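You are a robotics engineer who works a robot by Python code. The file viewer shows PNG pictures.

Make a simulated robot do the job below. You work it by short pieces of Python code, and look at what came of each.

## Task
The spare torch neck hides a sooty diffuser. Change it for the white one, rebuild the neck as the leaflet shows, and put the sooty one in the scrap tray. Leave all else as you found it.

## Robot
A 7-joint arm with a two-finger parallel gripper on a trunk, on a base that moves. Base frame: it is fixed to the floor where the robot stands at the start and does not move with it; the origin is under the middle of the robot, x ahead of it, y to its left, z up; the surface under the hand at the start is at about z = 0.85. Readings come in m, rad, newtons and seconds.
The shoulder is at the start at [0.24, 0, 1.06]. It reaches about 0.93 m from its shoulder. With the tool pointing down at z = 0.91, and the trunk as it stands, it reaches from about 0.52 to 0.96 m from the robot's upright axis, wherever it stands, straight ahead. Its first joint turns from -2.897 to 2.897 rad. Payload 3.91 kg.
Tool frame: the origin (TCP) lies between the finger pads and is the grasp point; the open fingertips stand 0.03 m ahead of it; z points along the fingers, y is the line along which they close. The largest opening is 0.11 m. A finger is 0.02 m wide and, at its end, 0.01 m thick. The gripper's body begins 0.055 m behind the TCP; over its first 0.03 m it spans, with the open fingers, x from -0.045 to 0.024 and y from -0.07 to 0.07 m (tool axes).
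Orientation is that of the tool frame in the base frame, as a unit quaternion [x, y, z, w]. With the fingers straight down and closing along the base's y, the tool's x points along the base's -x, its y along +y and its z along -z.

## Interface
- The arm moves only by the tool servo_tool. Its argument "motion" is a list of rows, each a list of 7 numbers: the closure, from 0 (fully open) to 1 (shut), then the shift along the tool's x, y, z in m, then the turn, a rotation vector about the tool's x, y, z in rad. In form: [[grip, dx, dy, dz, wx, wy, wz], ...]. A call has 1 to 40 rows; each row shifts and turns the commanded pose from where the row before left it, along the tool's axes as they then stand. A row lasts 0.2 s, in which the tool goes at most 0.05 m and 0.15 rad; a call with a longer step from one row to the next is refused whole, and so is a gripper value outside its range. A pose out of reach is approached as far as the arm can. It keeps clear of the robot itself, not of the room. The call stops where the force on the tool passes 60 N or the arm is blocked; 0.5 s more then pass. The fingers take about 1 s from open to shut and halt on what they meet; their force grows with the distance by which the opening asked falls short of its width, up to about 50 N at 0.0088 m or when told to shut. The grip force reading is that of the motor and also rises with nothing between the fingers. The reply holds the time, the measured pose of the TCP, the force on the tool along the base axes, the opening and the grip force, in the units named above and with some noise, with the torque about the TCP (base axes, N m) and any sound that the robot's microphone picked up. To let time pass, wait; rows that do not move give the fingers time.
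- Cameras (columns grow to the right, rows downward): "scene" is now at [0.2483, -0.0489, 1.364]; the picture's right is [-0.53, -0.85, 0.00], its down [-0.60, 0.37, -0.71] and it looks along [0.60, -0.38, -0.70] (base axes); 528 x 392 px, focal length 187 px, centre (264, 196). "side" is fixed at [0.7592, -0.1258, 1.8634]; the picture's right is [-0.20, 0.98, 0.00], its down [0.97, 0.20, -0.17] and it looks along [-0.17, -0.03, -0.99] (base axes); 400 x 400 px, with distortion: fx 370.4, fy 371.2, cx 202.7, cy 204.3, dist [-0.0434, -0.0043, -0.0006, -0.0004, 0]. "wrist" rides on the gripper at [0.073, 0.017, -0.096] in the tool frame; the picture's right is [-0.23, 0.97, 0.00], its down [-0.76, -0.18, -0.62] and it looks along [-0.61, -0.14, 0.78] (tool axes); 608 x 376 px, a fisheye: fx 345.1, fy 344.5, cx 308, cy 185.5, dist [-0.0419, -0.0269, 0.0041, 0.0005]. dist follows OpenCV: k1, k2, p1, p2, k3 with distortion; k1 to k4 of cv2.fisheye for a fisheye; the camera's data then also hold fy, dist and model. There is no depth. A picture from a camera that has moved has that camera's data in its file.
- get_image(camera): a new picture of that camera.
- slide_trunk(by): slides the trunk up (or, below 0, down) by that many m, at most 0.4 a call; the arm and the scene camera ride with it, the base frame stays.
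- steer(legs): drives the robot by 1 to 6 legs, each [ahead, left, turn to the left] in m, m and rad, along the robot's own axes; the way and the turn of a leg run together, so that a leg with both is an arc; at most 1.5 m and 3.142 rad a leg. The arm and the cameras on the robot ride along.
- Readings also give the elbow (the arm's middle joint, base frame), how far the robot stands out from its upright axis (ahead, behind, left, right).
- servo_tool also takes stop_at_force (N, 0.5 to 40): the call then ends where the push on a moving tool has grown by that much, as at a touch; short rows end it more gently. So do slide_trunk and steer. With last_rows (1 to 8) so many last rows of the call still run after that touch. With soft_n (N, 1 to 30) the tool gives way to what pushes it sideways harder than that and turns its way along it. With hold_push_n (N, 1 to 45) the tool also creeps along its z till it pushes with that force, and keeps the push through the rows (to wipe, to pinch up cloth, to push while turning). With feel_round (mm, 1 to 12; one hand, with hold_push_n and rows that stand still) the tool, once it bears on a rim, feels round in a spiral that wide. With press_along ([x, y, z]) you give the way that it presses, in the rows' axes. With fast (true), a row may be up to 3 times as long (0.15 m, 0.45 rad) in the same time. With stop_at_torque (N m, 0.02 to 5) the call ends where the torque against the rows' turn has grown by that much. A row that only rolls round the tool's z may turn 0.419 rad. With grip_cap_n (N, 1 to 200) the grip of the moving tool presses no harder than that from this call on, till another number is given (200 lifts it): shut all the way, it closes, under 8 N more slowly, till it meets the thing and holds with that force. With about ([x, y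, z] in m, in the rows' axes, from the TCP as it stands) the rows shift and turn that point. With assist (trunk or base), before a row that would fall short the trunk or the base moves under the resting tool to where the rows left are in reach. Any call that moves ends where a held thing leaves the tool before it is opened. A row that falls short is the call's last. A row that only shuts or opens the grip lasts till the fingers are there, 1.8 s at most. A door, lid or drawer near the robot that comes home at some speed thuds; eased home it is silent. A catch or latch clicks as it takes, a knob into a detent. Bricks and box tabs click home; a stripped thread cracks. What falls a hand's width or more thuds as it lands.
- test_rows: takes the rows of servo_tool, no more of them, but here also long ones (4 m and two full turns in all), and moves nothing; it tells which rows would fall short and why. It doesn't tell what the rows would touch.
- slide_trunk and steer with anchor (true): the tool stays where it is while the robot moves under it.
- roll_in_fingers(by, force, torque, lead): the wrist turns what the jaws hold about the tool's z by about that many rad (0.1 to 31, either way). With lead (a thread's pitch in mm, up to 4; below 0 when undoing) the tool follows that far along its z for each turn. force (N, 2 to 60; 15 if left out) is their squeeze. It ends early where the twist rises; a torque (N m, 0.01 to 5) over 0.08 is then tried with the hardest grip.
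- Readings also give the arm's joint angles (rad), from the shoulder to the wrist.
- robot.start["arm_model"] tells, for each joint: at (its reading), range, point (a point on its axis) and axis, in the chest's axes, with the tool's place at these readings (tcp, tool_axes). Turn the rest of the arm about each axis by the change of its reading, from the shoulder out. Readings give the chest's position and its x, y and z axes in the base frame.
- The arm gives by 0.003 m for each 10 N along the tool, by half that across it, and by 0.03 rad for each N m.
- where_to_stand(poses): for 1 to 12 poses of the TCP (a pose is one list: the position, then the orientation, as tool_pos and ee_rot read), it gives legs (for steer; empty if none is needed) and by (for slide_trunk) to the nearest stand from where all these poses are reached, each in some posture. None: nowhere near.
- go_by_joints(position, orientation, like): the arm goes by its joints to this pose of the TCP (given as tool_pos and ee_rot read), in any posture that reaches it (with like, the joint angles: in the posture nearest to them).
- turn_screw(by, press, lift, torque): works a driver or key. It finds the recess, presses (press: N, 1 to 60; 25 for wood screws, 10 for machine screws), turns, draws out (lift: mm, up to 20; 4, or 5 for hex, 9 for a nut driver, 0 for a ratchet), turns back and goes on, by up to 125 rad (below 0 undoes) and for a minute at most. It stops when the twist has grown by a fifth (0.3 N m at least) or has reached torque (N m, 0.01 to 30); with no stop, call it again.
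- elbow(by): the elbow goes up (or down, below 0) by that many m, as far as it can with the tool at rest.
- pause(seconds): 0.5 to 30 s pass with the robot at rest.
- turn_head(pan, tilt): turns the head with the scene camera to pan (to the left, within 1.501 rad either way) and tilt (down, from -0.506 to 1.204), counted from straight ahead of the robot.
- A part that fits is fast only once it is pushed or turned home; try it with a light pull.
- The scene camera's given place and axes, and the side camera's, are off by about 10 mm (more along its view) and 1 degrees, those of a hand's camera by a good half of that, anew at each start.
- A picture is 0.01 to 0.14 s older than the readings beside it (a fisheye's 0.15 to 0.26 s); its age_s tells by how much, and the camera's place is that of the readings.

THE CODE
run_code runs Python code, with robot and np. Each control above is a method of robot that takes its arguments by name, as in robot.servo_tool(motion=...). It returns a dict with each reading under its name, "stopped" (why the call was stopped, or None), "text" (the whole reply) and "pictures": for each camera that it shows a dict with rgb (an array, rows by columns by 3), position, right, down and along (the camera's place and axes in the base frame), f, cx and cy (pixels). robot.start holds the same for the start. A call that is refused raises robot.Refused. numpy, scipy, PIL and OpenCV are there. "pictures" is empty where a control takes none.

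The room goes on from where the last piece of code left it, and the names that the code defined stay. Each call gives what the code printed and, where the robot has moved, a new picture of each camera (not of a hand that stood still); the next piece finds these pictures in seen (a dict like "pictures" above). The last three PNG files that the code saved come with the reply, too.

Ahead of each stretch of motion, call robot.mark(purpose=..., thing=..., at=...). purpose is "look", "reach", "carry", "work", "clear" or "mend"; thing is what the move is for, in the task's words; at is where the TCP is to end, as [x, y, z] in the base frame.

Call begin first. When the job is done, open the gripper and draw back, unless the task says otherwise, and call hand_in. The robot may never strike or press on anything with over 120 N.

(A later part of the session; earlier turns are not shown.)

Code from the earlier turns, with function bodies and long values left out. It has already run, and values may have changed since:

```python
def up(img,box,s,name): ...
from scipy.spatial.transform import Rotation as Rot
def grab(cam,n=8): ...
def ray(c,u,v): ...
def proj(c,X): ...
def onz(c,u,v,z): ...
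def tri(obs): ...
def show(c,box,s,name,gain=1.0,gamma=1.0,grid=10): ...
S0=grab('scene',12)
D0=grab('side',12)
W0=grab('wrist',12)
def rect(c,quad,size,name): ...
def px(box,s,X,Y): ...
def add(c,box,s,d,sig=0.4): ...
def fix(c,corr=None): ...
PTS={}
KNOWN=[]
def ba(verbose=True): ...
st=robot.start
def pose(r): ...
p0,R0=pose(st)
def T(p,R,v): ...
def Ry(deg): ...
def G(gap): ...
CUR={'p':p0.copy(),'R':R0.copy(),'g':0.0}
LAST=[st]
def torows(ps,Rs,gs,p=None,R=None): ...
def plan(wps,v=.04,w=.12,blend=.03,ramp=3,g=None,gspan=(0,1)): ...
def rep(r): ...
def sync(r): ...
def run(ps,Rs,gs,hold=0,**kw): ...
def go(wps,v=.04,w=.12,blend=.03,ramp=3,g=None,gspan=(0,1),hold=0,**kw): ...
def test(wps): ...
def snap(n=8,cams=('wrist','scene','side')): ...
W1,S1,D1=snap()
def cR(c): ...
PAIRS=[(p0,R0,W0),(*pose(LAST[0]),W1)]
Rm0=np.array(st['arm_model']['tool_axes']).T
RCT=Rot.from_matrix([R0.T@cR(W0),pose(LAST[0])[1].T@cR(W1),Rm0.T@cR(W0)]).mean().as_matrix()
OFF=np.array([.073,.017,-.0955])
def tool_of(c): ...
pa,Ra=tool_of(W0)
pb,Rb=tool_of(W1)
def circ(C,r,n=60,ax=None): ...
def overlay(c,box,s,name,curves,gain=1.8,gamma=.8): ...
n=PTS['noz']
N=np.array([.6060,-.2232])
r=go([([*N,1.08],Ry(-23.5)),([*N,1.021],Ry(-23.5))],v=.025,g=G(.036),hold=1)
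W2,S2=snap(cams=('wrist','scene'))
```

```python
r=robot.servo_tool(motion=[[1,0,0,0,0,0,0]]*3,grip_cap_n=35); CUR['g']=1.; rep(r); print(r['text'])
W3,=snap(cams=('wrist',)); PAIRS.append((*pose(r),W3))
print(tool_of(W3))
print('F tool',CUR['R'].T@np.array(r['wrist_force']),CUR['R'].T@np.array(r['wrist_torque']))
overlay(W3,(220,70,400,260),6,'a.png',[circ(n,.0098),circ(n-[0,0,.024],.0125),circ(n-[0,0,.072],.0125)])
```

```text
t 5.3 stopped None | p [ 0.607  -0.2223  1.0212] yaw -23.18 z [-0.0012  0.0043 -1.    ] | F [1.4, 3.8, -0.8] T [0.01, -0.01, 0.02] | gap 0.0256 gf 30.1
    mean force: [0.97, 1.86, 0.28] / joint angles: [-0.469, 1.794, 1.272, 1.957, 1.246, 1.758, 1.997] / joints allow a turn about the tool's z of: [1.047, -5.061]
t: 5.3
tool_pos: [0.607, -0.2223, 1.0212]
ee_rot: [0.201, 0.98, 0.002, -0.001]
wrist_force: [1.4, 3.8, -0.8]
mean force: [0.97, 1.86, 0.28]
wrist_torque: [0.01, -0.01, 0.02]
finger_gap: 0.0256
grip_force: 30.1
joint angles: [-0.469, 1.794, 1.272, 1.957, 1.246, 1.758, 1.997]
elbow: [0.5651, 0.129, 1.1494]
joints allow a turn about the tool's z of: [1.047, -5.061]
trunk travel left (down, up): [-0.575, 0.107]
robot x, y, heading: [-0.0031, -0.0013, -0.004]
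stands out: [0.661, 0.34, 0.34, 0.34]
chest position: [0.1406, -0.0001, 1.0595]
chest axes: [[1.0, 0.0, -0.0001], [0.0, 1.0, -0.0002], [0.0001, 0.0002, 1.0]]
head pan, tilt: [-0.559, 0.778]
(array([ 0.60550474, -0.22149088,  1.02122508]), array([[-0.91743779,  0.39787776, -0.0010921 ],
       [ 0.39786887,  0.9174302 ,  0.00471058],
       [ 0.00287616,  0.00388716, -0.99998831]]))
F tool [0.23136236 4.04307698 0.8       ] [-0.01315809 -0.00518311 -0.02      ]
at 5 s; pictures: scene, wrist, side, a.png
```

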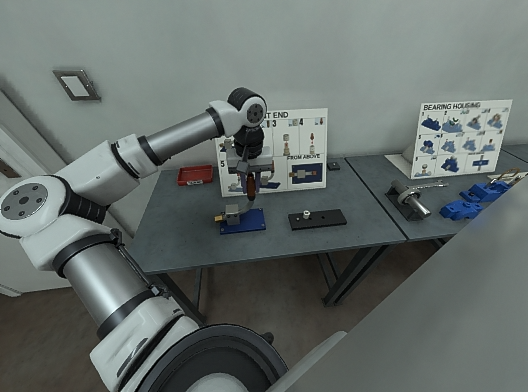

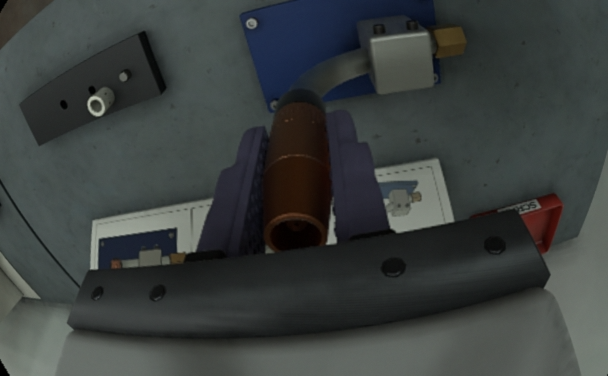

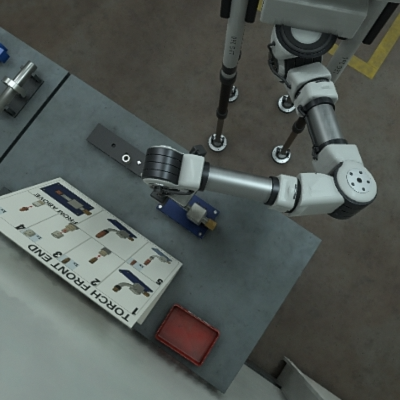

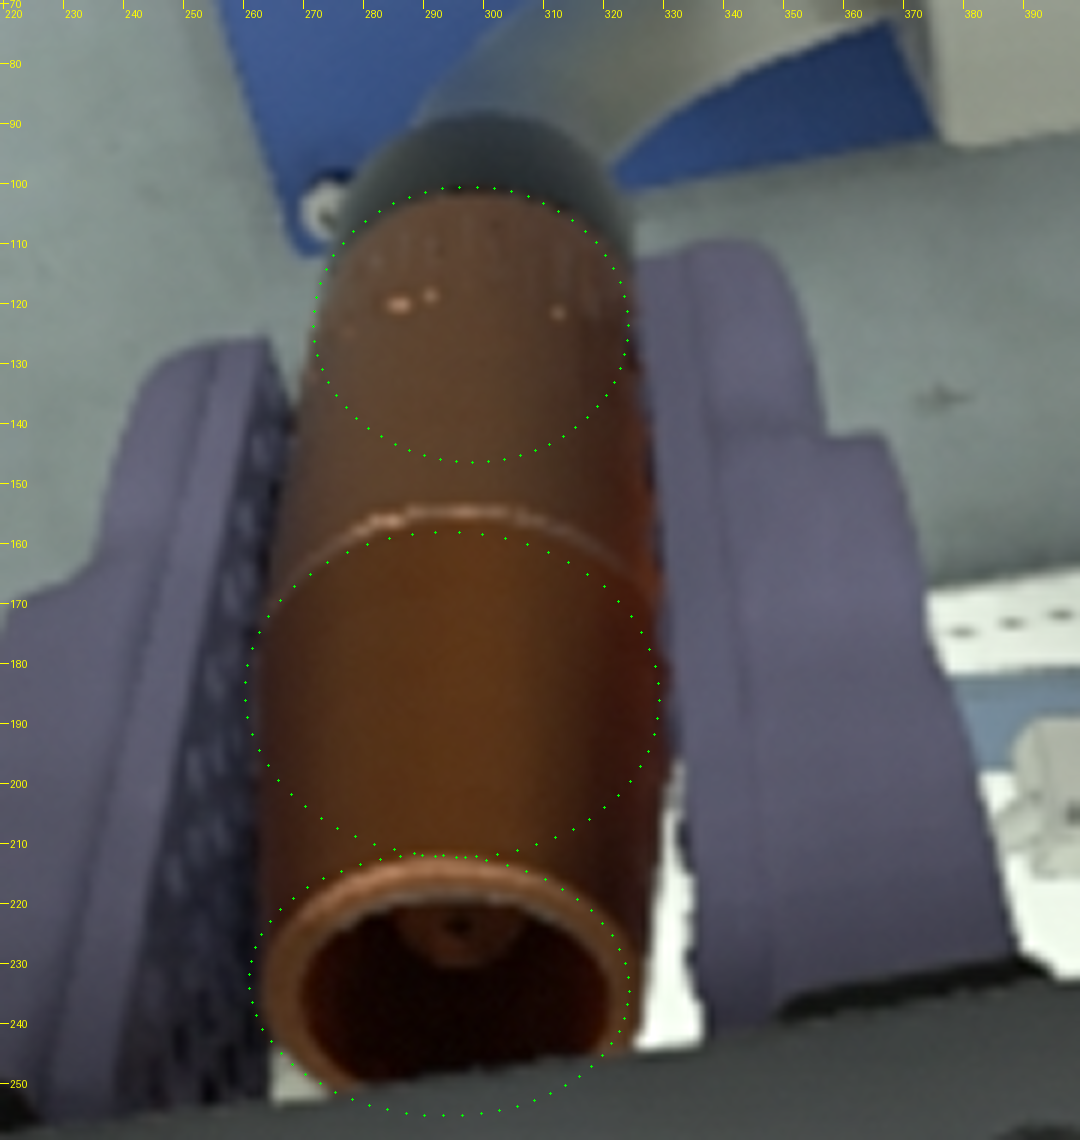

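```python
ey=Ry(-23.5)[:,1]
N=N+0.0008*ey[:2]; print(N)
robot.mark(purpose='work',thing='nozzle of the torch neck',at=[*N,1.05])
ps=[np.array([*N,1.021+z]) for z in (0.0005,.002,.004,.006,.008,.011,.014,.018,.022,.026)]
r=run(ps,[Ry(-23.5)]*len(ps),[1]*len(ps),stop_at_force=20)
W4,S4=snap(cams=('wrist','scene'))
show(W4,(220,40,400,260),5,'a.png',gain=1.8,gamma=.8)
show(S4,(225,150,285,230),12,'b.png',gain=1.6,gamma=.8)
```

```text
[ 0.606319   -0.22246635]
t 7.7 stopped None | p [ 0.6059 -0.2222  1.0469] yaw -23.18 z [-0.0012  0.0043 -1.    ] | F [0.3, 0.7, -2.1] T [-0.03, 0.0, 0.01] | gap 0.0256 gf 29.4
    joint angles: [-0.464, 1.827, 1.23, 1.92, 1.204, 1.792, 2.007] / joints allow a turn about the tool's z of: [1.047, -5.061] / heard: pop
at 8 s; pictures: scene, wrist, side, a.png, b.png
```

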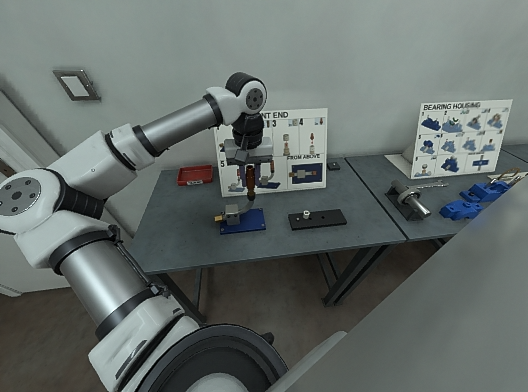

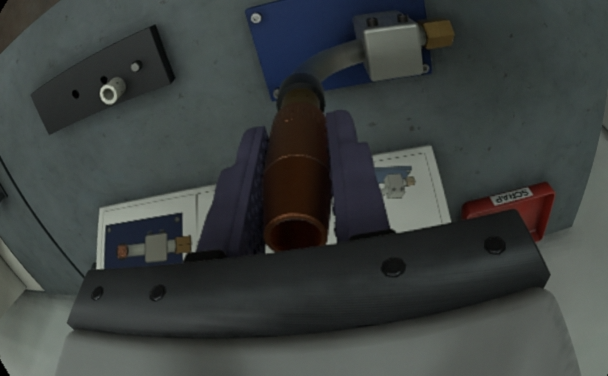

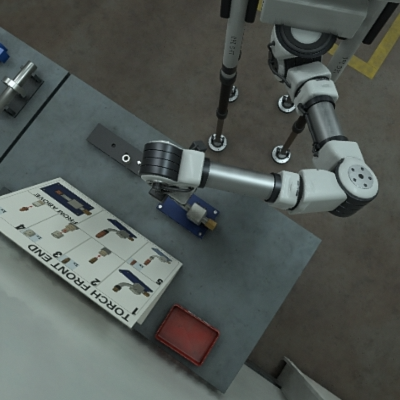

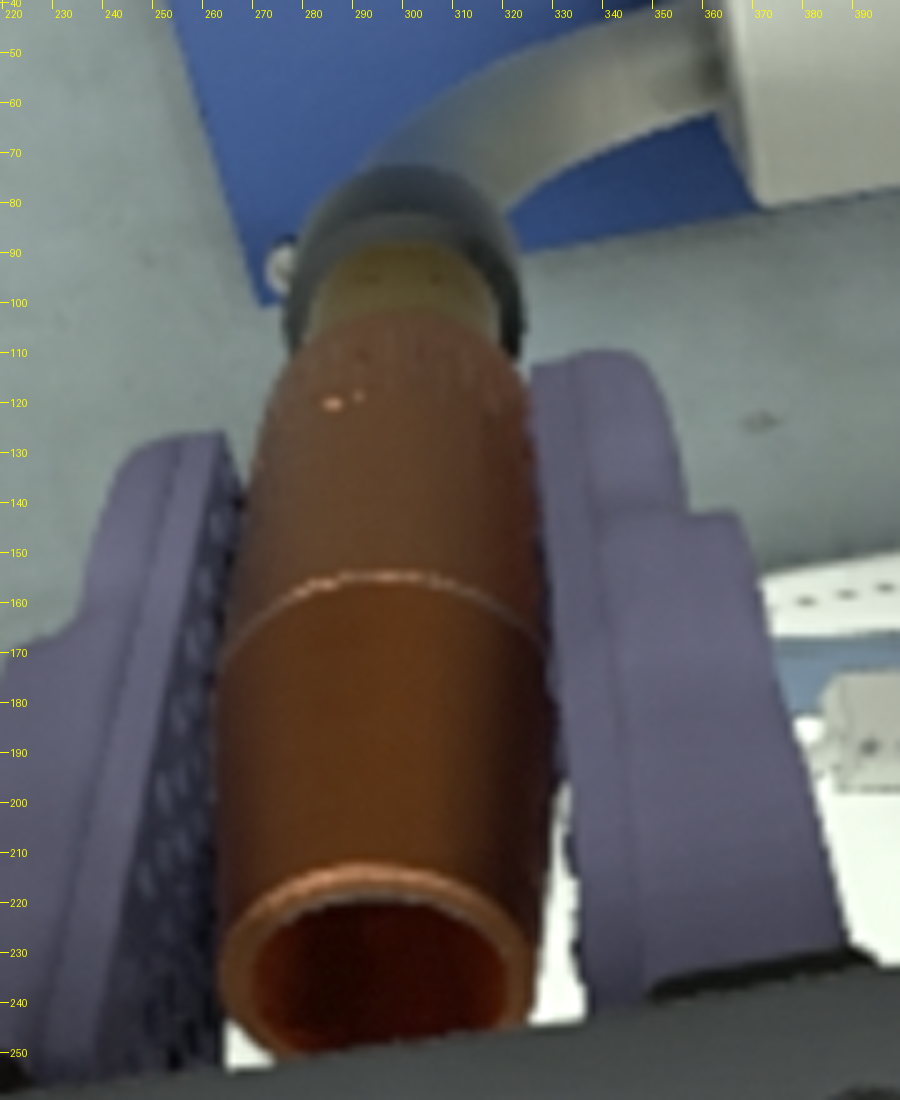

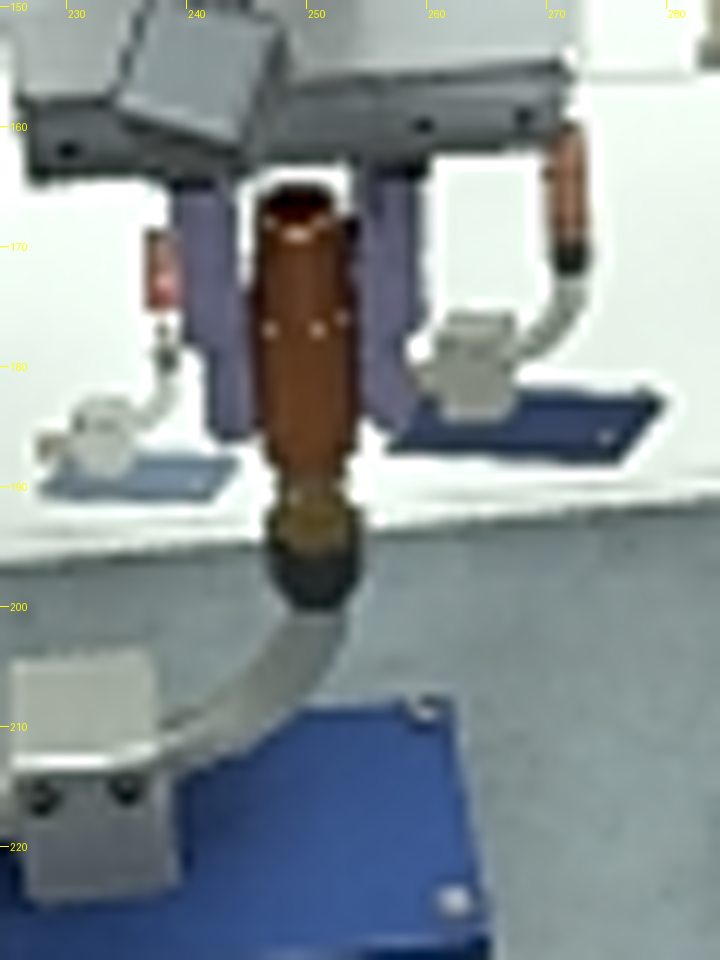

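```python
PK=np.array([.4616,-.4777])
robot.mark(purpose='carry',thing='nozzle of the torch neck',at=[*PK,.908])
r=go([([*N,1.128],Ry(-23.5)),([*PK,1.0],Ry(-23.5)),([*PK,.922],Ry(-23.5))],v=.035,blend=.022,hold=1)
W5,S5,D5=snap(); PAIRS.append((*pose(r),W5)); W5['cmd']=(CUR['p'].copy(),CUR['R'].copy())
show(S5,(230,160,270,210),20,'a.png',gain=1.6,gamma=.8,grid=5)
show(D5,(155,170,195,215),20,'b.png',gain=1.6,gamma=.8,grid=5)
show(W5,(230,20,608,220),3.5,'c.png',gain=1.8,gamma=.8)
```

```text
t 11.3 stopped None | p [ 0.4616 -0.4767  0.9225] yaw -23.65 z [ 0.0011 -0.0043 -1.    ] | F [0.0, -1.3, -0.4] T [-0.01, 0.02, -0.01] | gap 0.0256 gf 29.6
    joint angles: [0.281, 1.796, 1.599, 1.696, 1.354, 1.513, 1.588] / joints allow a turn about the tool's z of: [1.396, -4.712]
at 11 s; pictures: scene, wrist, side, a.png, b.png, c.png
```

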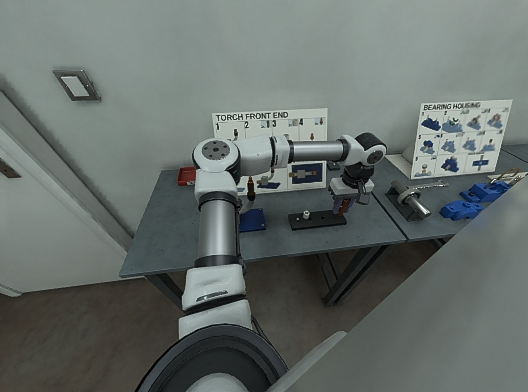

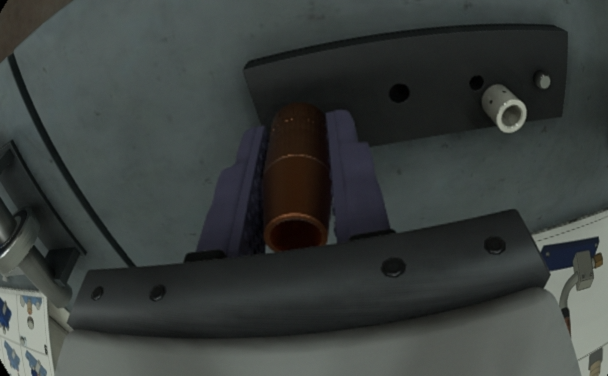

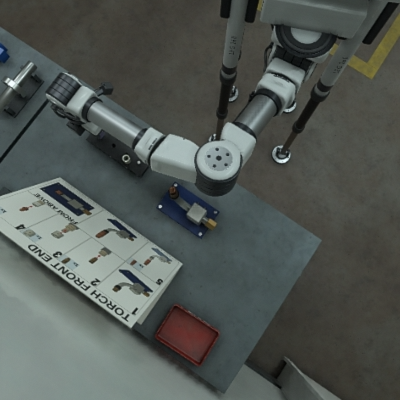

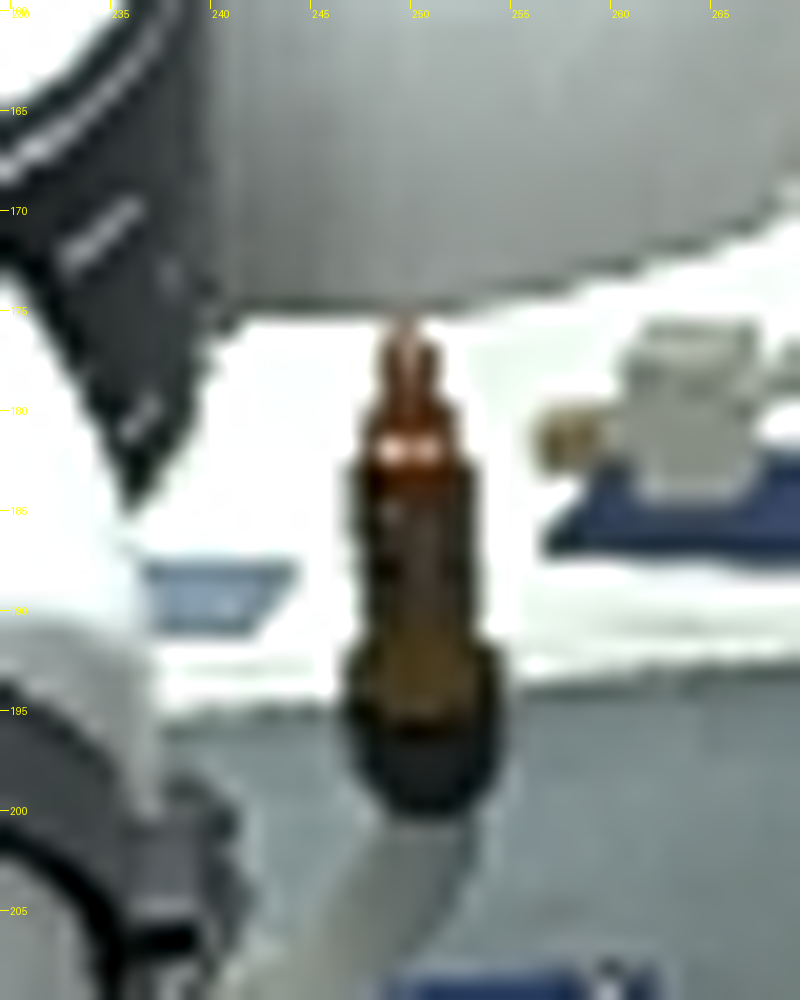

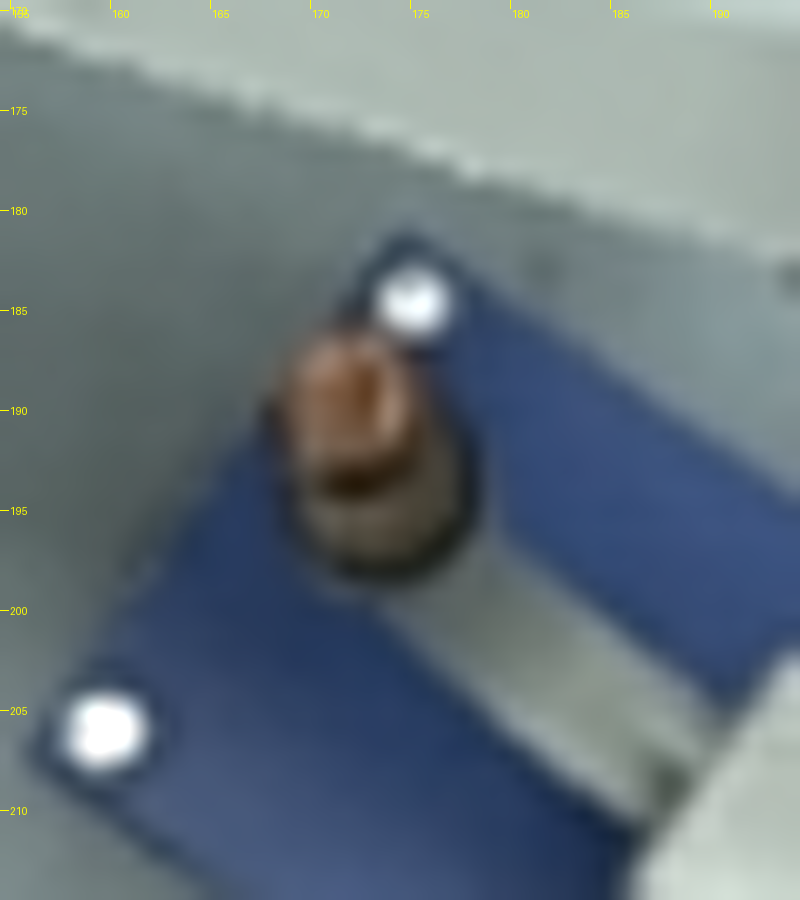

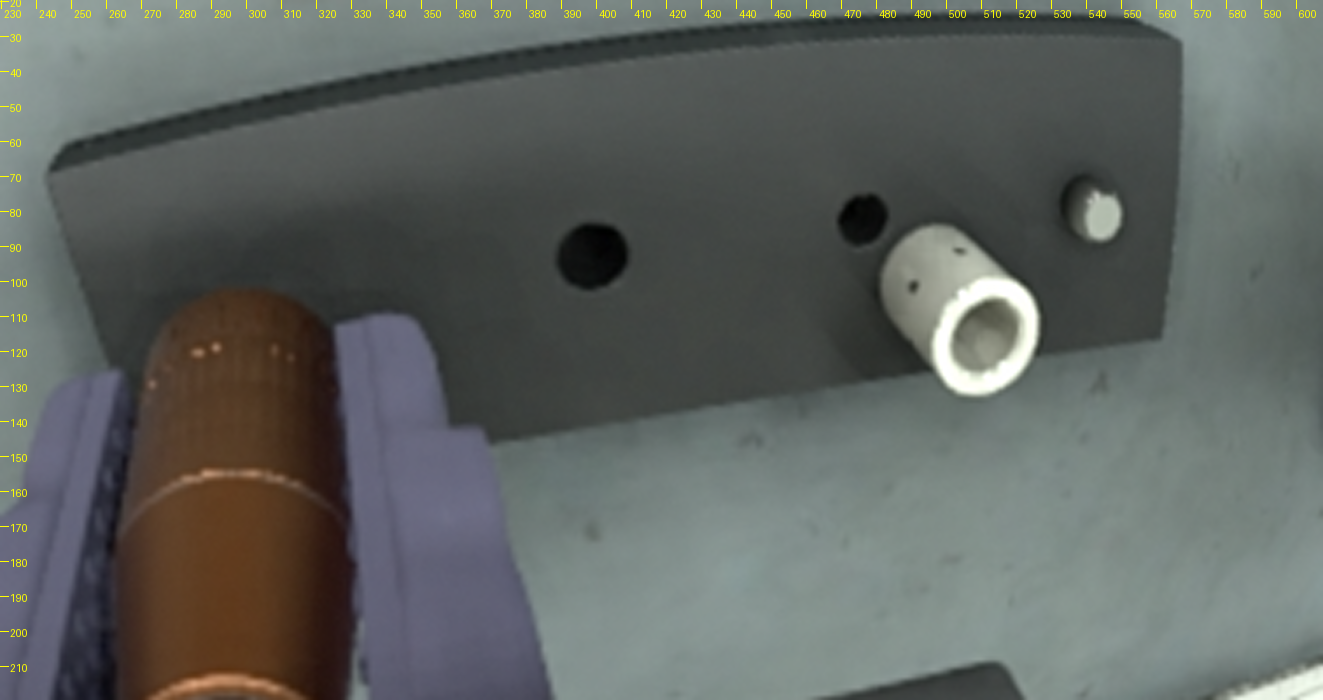

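```python
AM=st['arm_model']
def fk(q,chest=None,cax=None):
    pts=[np.array(p,float) for p in AM['point']]+[np.array(AM['tcp'],float)]
    ax=[np.array(a,float)/np.linalg.norm(a) for a in AM['axis']]; R=np.array(AM['tool_axes'],float).T
    for i in range(7):
        Q=Rot.from_rotvec(ax[i]*(q[i]-AM['at'][i])).as_matrix()
        for j in range(i+1,8): pts[j]=pts[i]+Q@(pts[j]-pts[i])
        for j in range(i+1,7): ax[j]=Q@ax[j]
        R=Q@R
    c=np.array([.14,0,1.06]) if chest is None else np.array(chest)
    return np.array(pts)+c,R,ax
def segd(X,a,b):
    t=np.clip((X-a)@(b-a)/((b-a)@(b-a)),0,1); return np.linalg.norm(X-a-t*(b-a)),a+t*(b-a)
def clear(r,X=np.array([.6063,-.2225,1.045])):
    P,R,ax=fk(r['joint angles'],r['chest position'])
    print('elbow',r['elbow'],'pts',np.round(P[2:7],3).tolist())
    print('dist to neck top',[np.round(segd(X,P[i],P[i+1])[0],3) for i in range(1,6)])
clear(r); print(r['text'])
```

```text
elbow [0.5678, -0.1346, 1.1357] pts [[0.342, -0.029, 1.084], [0.568, -0.131, 1.139], [0.555, -0.251, 1.141], [0.461, -0.477, 1.127], [0.461, -0.477, 1.057]]
dist to neck top [np.float64(0.33), np.float64(0.136), np.float64(0.106), np.float64(0.112), np.float64(0.293)]
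t: 11.3
tool_pos: [0.4616, -0.4767, 0.9225]
ee_rot: [0.205, 0.979, -0.002, 0.001]
wrist_force: [0.0, -1.3, -0.4]
wrist_torque: [-0.01, 0.02, -0.01]
finger_gap: 0.0256
grip_force: 29.6
joint angles: [0.281, 1.796, 1.599, 1.696, 1.354, 1.513, 1.588]
elbow: [0.5678, -0.1346, 1.1357]
joints allow a turn about the tool's z of: [1.396, -4.712]
trunk travel left (down, up): [-0.575, 0.107]
robot x, y, heading: [-0.0031, -0.0013, -0.004]
stands out: [0.638, 0.34, 0.34, 0.538]
chest position: [0.1406, -0.0003, 1.0599]
chest axes: [[1.0, 0.0, -0.0001], [0.0, 1.0, 0.0001], [0.0001, -0.0001, 1.0]]
head pan, tilt: [-0.559, 0.778]
at 11 s; pictures: none, as the robot has not moved
```

```python
ps=[np.array([*PK,z]) for z in (.918,.914,.9115,.9095,.908,.9065,.905,.9035,.902,.9005)]
r=run(ps,[Ry(-23.5)]*len(ps),[1]*len(ps),stop_at_force=3)
print(r['text'])
W6,=snap(cams=('wrist',))
show(W6,(220,40,400,260),5,'a.png',gain=1.8,gamma=.8)
```

```text
t 13.6 stopped stopped in row 9: the force on the tool changed by as much as was asked; the commanded pose now lies on the row's line, as far along as the tool got | p [ 0.4608 -0.477   0.9053] yaw -23.65 z [ 0.0011 -0.0043 -1.    ] | F [-0.4, -0.2, 0.6] T [-0.01, -0.05, 0.01] | gap 0.0256 gf 30.1
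    joint angles: [0.283, 1.775, 1.623, 1.702, 1.379, 1.491, 1.585] / joints allow a turn about the tool's z of: [1.396, -4.712] / stopped in row 9: the force on the tool changed by as much as was asked; the commanded pose now lies on the row's line, as far along as the tool got
t: 13.6
tool_pos: [0.4608, -0.477, 0.9053]
ee_rot: [0.205, 0.979, -0.002, 0.001]
wrist_force: [-0.4, -0.2, 0.6]
wrist_torque: [-0.01, -0.05, 0.01]
finger_gap: 0.0256
grip_force: 30.1
joint angles: [0.283, 1.775, 1.623, 1.702, 1.379, 1.491, 1.585]
elbow: [0.5702, -0.132, 1.1316]
joints allow a turn about the tool's z of: [1.396, -4.712]
trunk travel left (down, up): [-0.575, 0.108]
robot x, y, heading: [-0.0031, -0.0013, -0.004]
stands out: [0.639, 0.34, 0.34, 0.538]
chest position: [0.1405, -0.0003, 1.0598]
chest axes: [[1.0, 0.0, 0.0], [0.0, 1.0, 0.0], [0.0, 0.0, 1.0]]
head pan, tilt: [-0.559, 0.778]
stopped in row 9: the force on the tool changed by as much as was asked; the commanded pose now lies on the row's line, as far along as the tool got
at 14 s; pictures: scene, wrist, side, a.png
```

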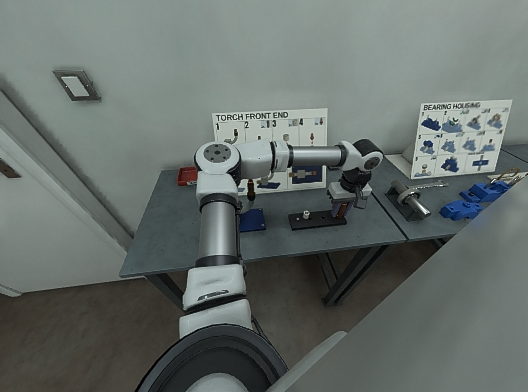

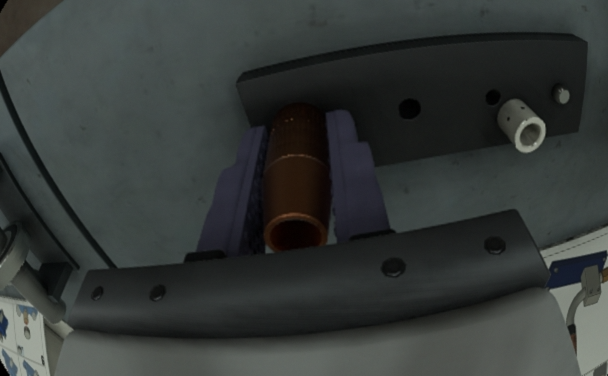

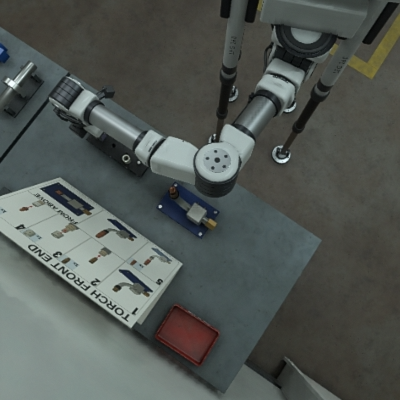

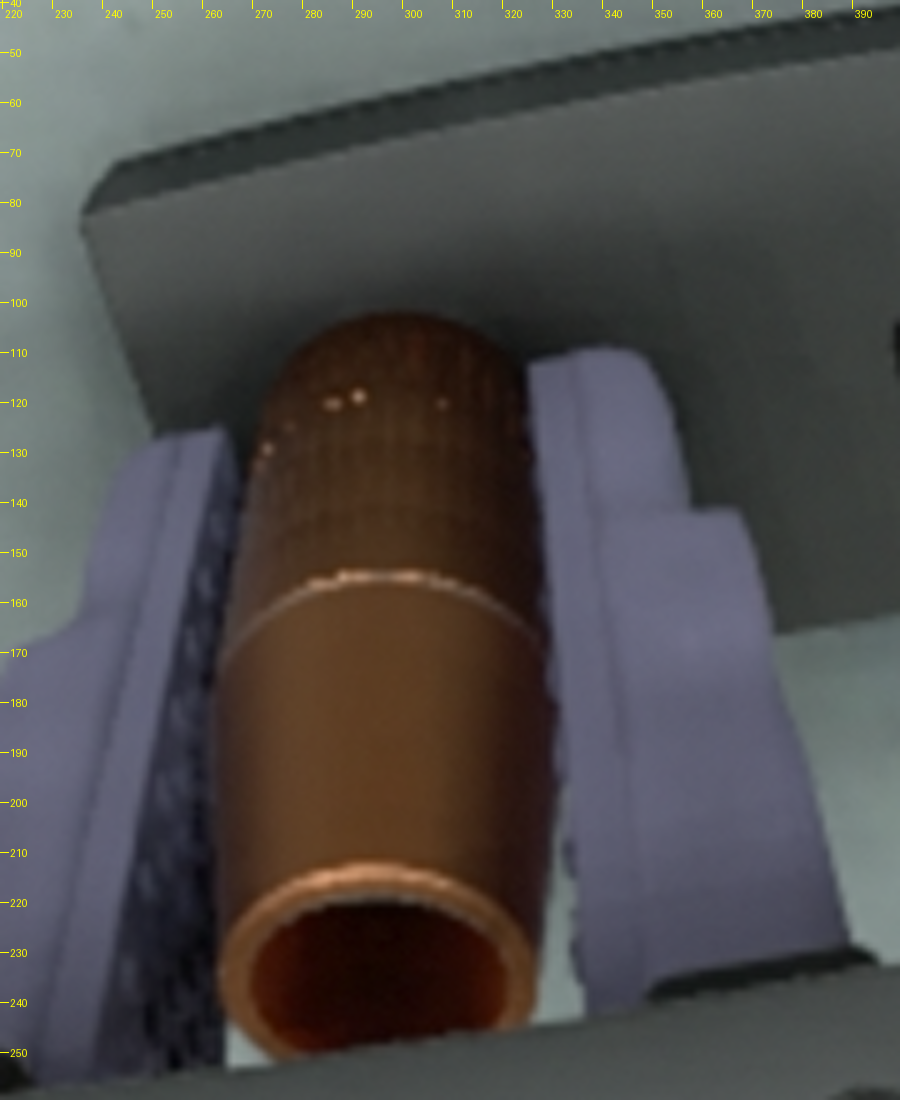

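```python
CUR['p']=np.array([*PK,.9052]); CUR['R']=Ry(-23.5); ZPARK=.9052
robot.mark(purpose='clear',thing='nozzle of the torch neck',at=[*PK,1.005])
r=robot.servo_tool(motion=[[G(.04),0,0,0,0,0,0]]); CUR['g']=G(.04); rep(r)
W7,=snap(cams=('wrist',)); W7['cmd']=(CUR['p'].copy(),CUR['R'].copy())
if r['finger_gap']>.035:
    r=robot.slide_trunk(by=.1); rep(r); CUR['p']=CUR['p']+[0,0,.1]; clear(r); print(r['text'])
W8,S8,D8=snap(); W8['cmd']=(CUR['p'].copy(),CUR['R'].copy())
print(tool_of(W8))
show(W7,(220,30,608,260),3.5,'a.png',gain=1.8,gamma=.8)
show(W8,(220,0,520,160),4.5,'b.png',gain=1.8,gamma=.8)
```

```text
t 14.4 stopped None | p [ 0.4607 -0.477   0.9052] yaw -23.65 z [ 0.0011 -0.0043 -1.    ] | F [0.3, -0.3, -0.3] T [-0.01, -0.01, 0.02] | gap 0.0407 gf 0.0
    mean force: [-0.11, -0.11, 0.12] / joint angles: [0.283, 1.775, 1.623, 1.702, 1.379, 1.491, 1.585] / joints allow a turn about the tool's z of: [1.396, -4.712]
t 16.3 stopped None | p [ 0.461  -0.4771  1.0042] yaw -23.65 z [ 0.0015 -0.0024 -1.    ] | F [-0.1, -0.5, 0.6] T [0.03, -0.01, -0.02] | gap 0.0407 gf 0.0
    joint angles: [0.281, 1.772, 1.623, 1.702, 1.381, 1.492, 1.585]
elbow [0.5683, -0.1331, 1.2299] pts [[0.34, -0.029, 1.181], [0.568, -0.132, 1.229], [0.555, -0.252, 1.227], [0.46, -0.476, 1.208], [0.461, -0.477, 1.138]]
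dist to neck top [np.float64(0.355), np.float64(0.209), np.float64(0.189), np.float64(0.191), np.float64(0.307)]
t: 16.3
tool_pos: [0.461, -0.4771, 1.0042]
ee_rot: [0.205, 0.979, -0.001, 0.001]
wrist_force: [-0.1, -0.5, 0.6]
wrist_torque: [0.03, -0.01, -0.02]
finger_gap: 0.0407
grip_force: 0.0
joint angles: [0.281, 1.772, 1.623, 1.702, 1.381, 1.492, 1.585]
elbow: [0.5683, -0.1331, 1.2299]
trunk travel left (down, up): [-0.675, 0.008]
robot x, y, heading: [-0.0031, -0.0013, -0.004]
stands out: [0.639, 0.34, 0.34, 0.538]
chest position: [0.1388, -0.0001, 1.1591]
chest axes: [[1.0, 0.0, -0.0001], [0.0, 1.0, 0.0], [0.0001, 0.0, 1.0]]
head pan, tilt: [-0.559, 0.778]
(array([ 0.46110234, -0.47725378,  1.00333687]), array([[-0.91549928,  0.40231359,  0.00220134],
       [ 0.4023088 ,  0.91550109, -0.00232172],
       [-0.00294939, -0.00123991, -0.99999488]]))
at 16 s; pictures: scene, wrist, side, a.png, b.png
```

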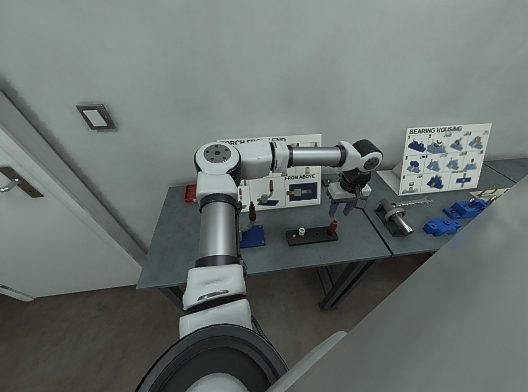

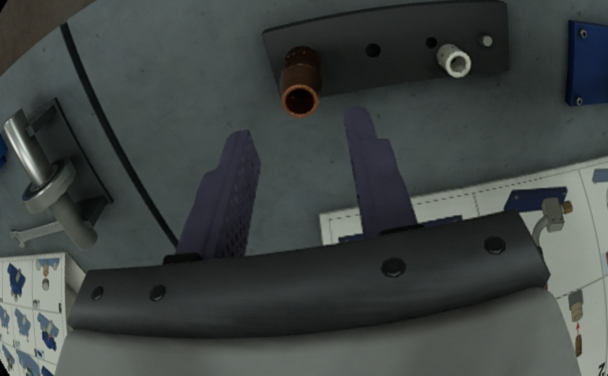

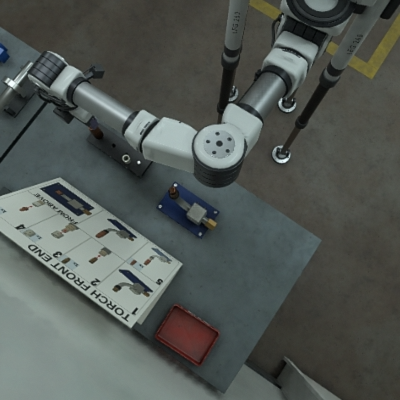

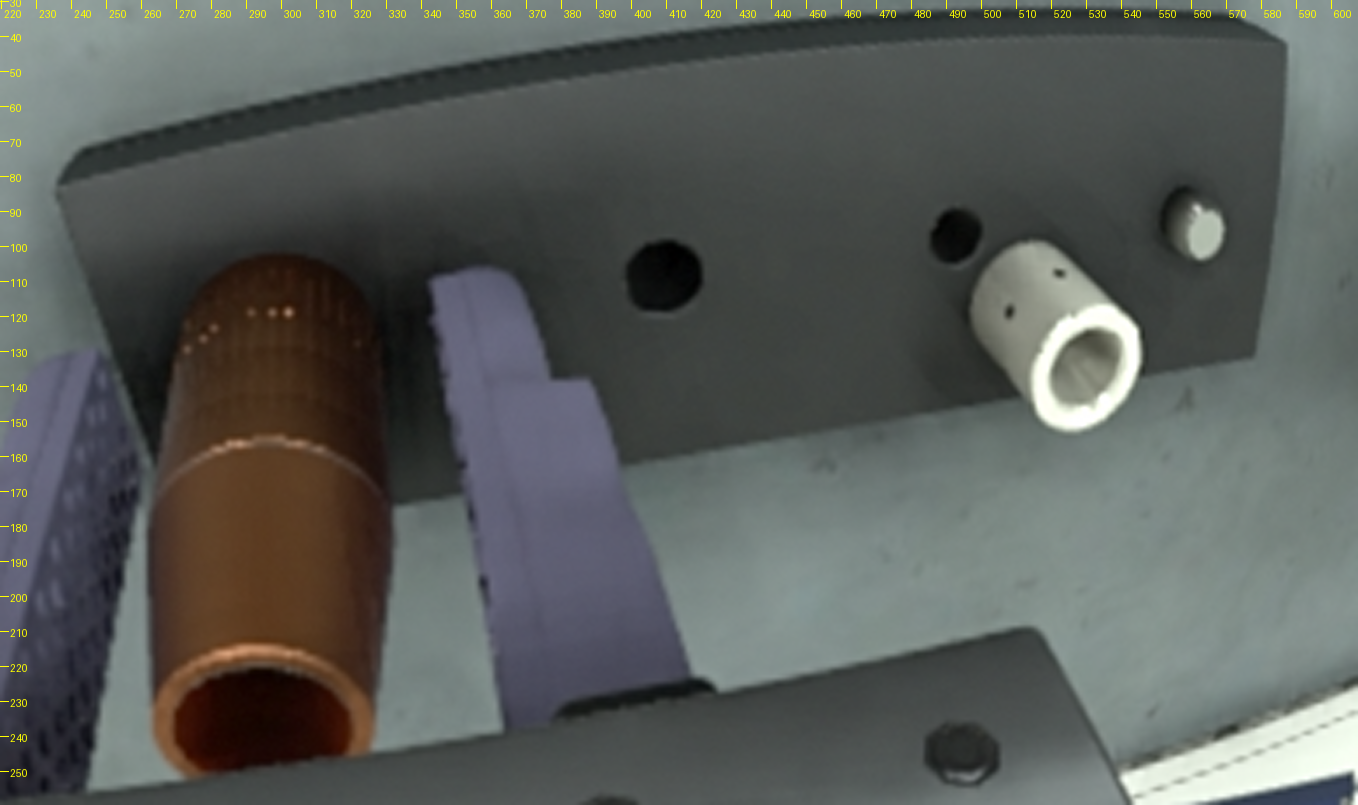

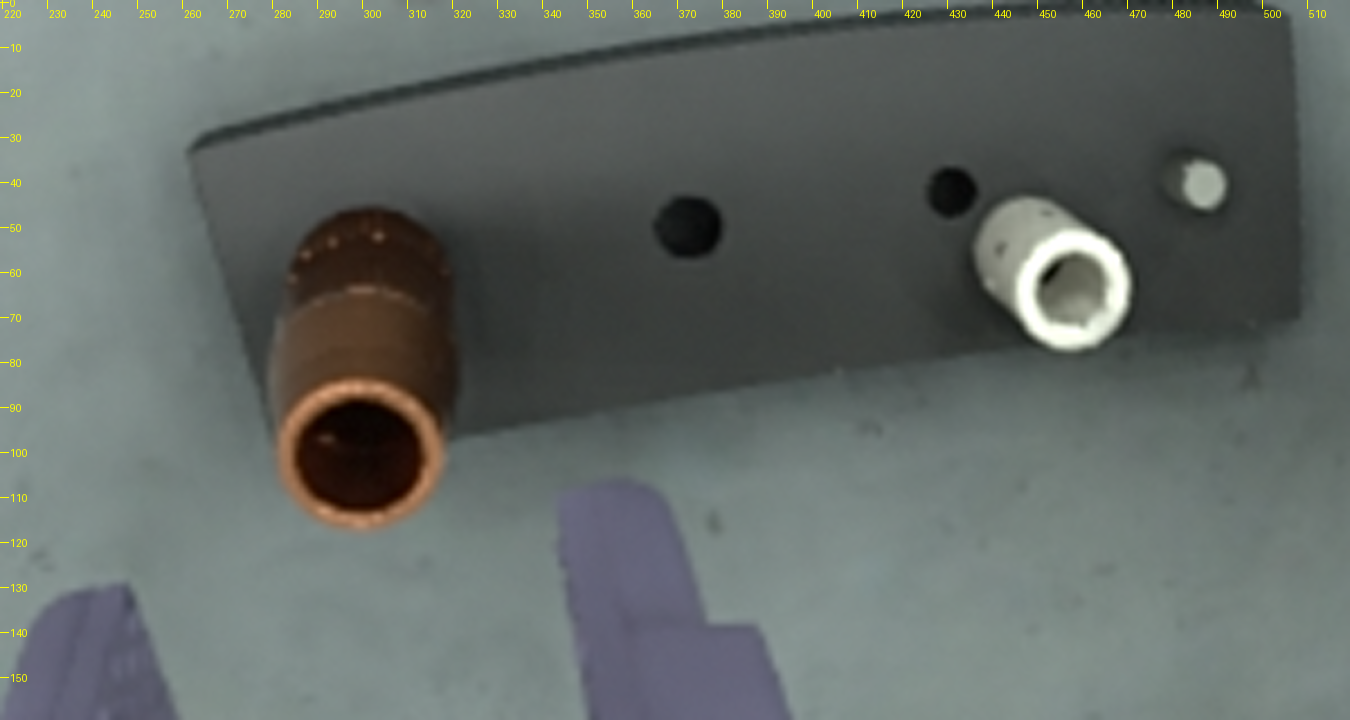

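```python
robot.mark(purpose='reach',thing='contact tip',at=[*N,1.056])
r=go([([.585,-.26,1.115],Ry(55)),([*N,1.105],Ry(66.5)),([*N,1.088],Ry(66.5))],v=.04,w=.14,blend=.03,g=G(.03),hold=1)
W9,S9,D9=snap(); W9['cmd']=(CUR['p'].copy(),CUR['R'].copy()); PAIRS.append((*pose(r),W9))
print(tool_of(W9))
show(W9,(240,40,370,190),7,'a.png',gain=1.8,gamma=.8)
show(S9,(235,185,275,235),20,'b.png',gain=1.6,gamma=.8,grid=5)
```

```text
t 19.7 stopped None | p [ 0.6079 -0.2216  1.0878] yaw 66.49 z [ 0.0039 -0.0022 -1.    ] | F [-1.3, 0.4, -0.2] T [0.02, 0.01, 0.01] | gap 0.0346 gf 0.1
    joint angles: [-0.513, 1.899, 1.417, 1.998, 1.213, 1.566, 0.471] / joints allow a turn about the tool's z of: [2.618, -3.491]
(array([ 0.6068927 , -0.221549  ,  1.08830244]), array([[-0.40017014, -0.91643845,  0.00210289],
       [-0.91644069,  0.4001676 , -0.00153215],
       [ 0.00056261, -0.0025403 , -0.99999662]]))
at 20 s; pictures: scene, wrist, side, a.png, b.png
```

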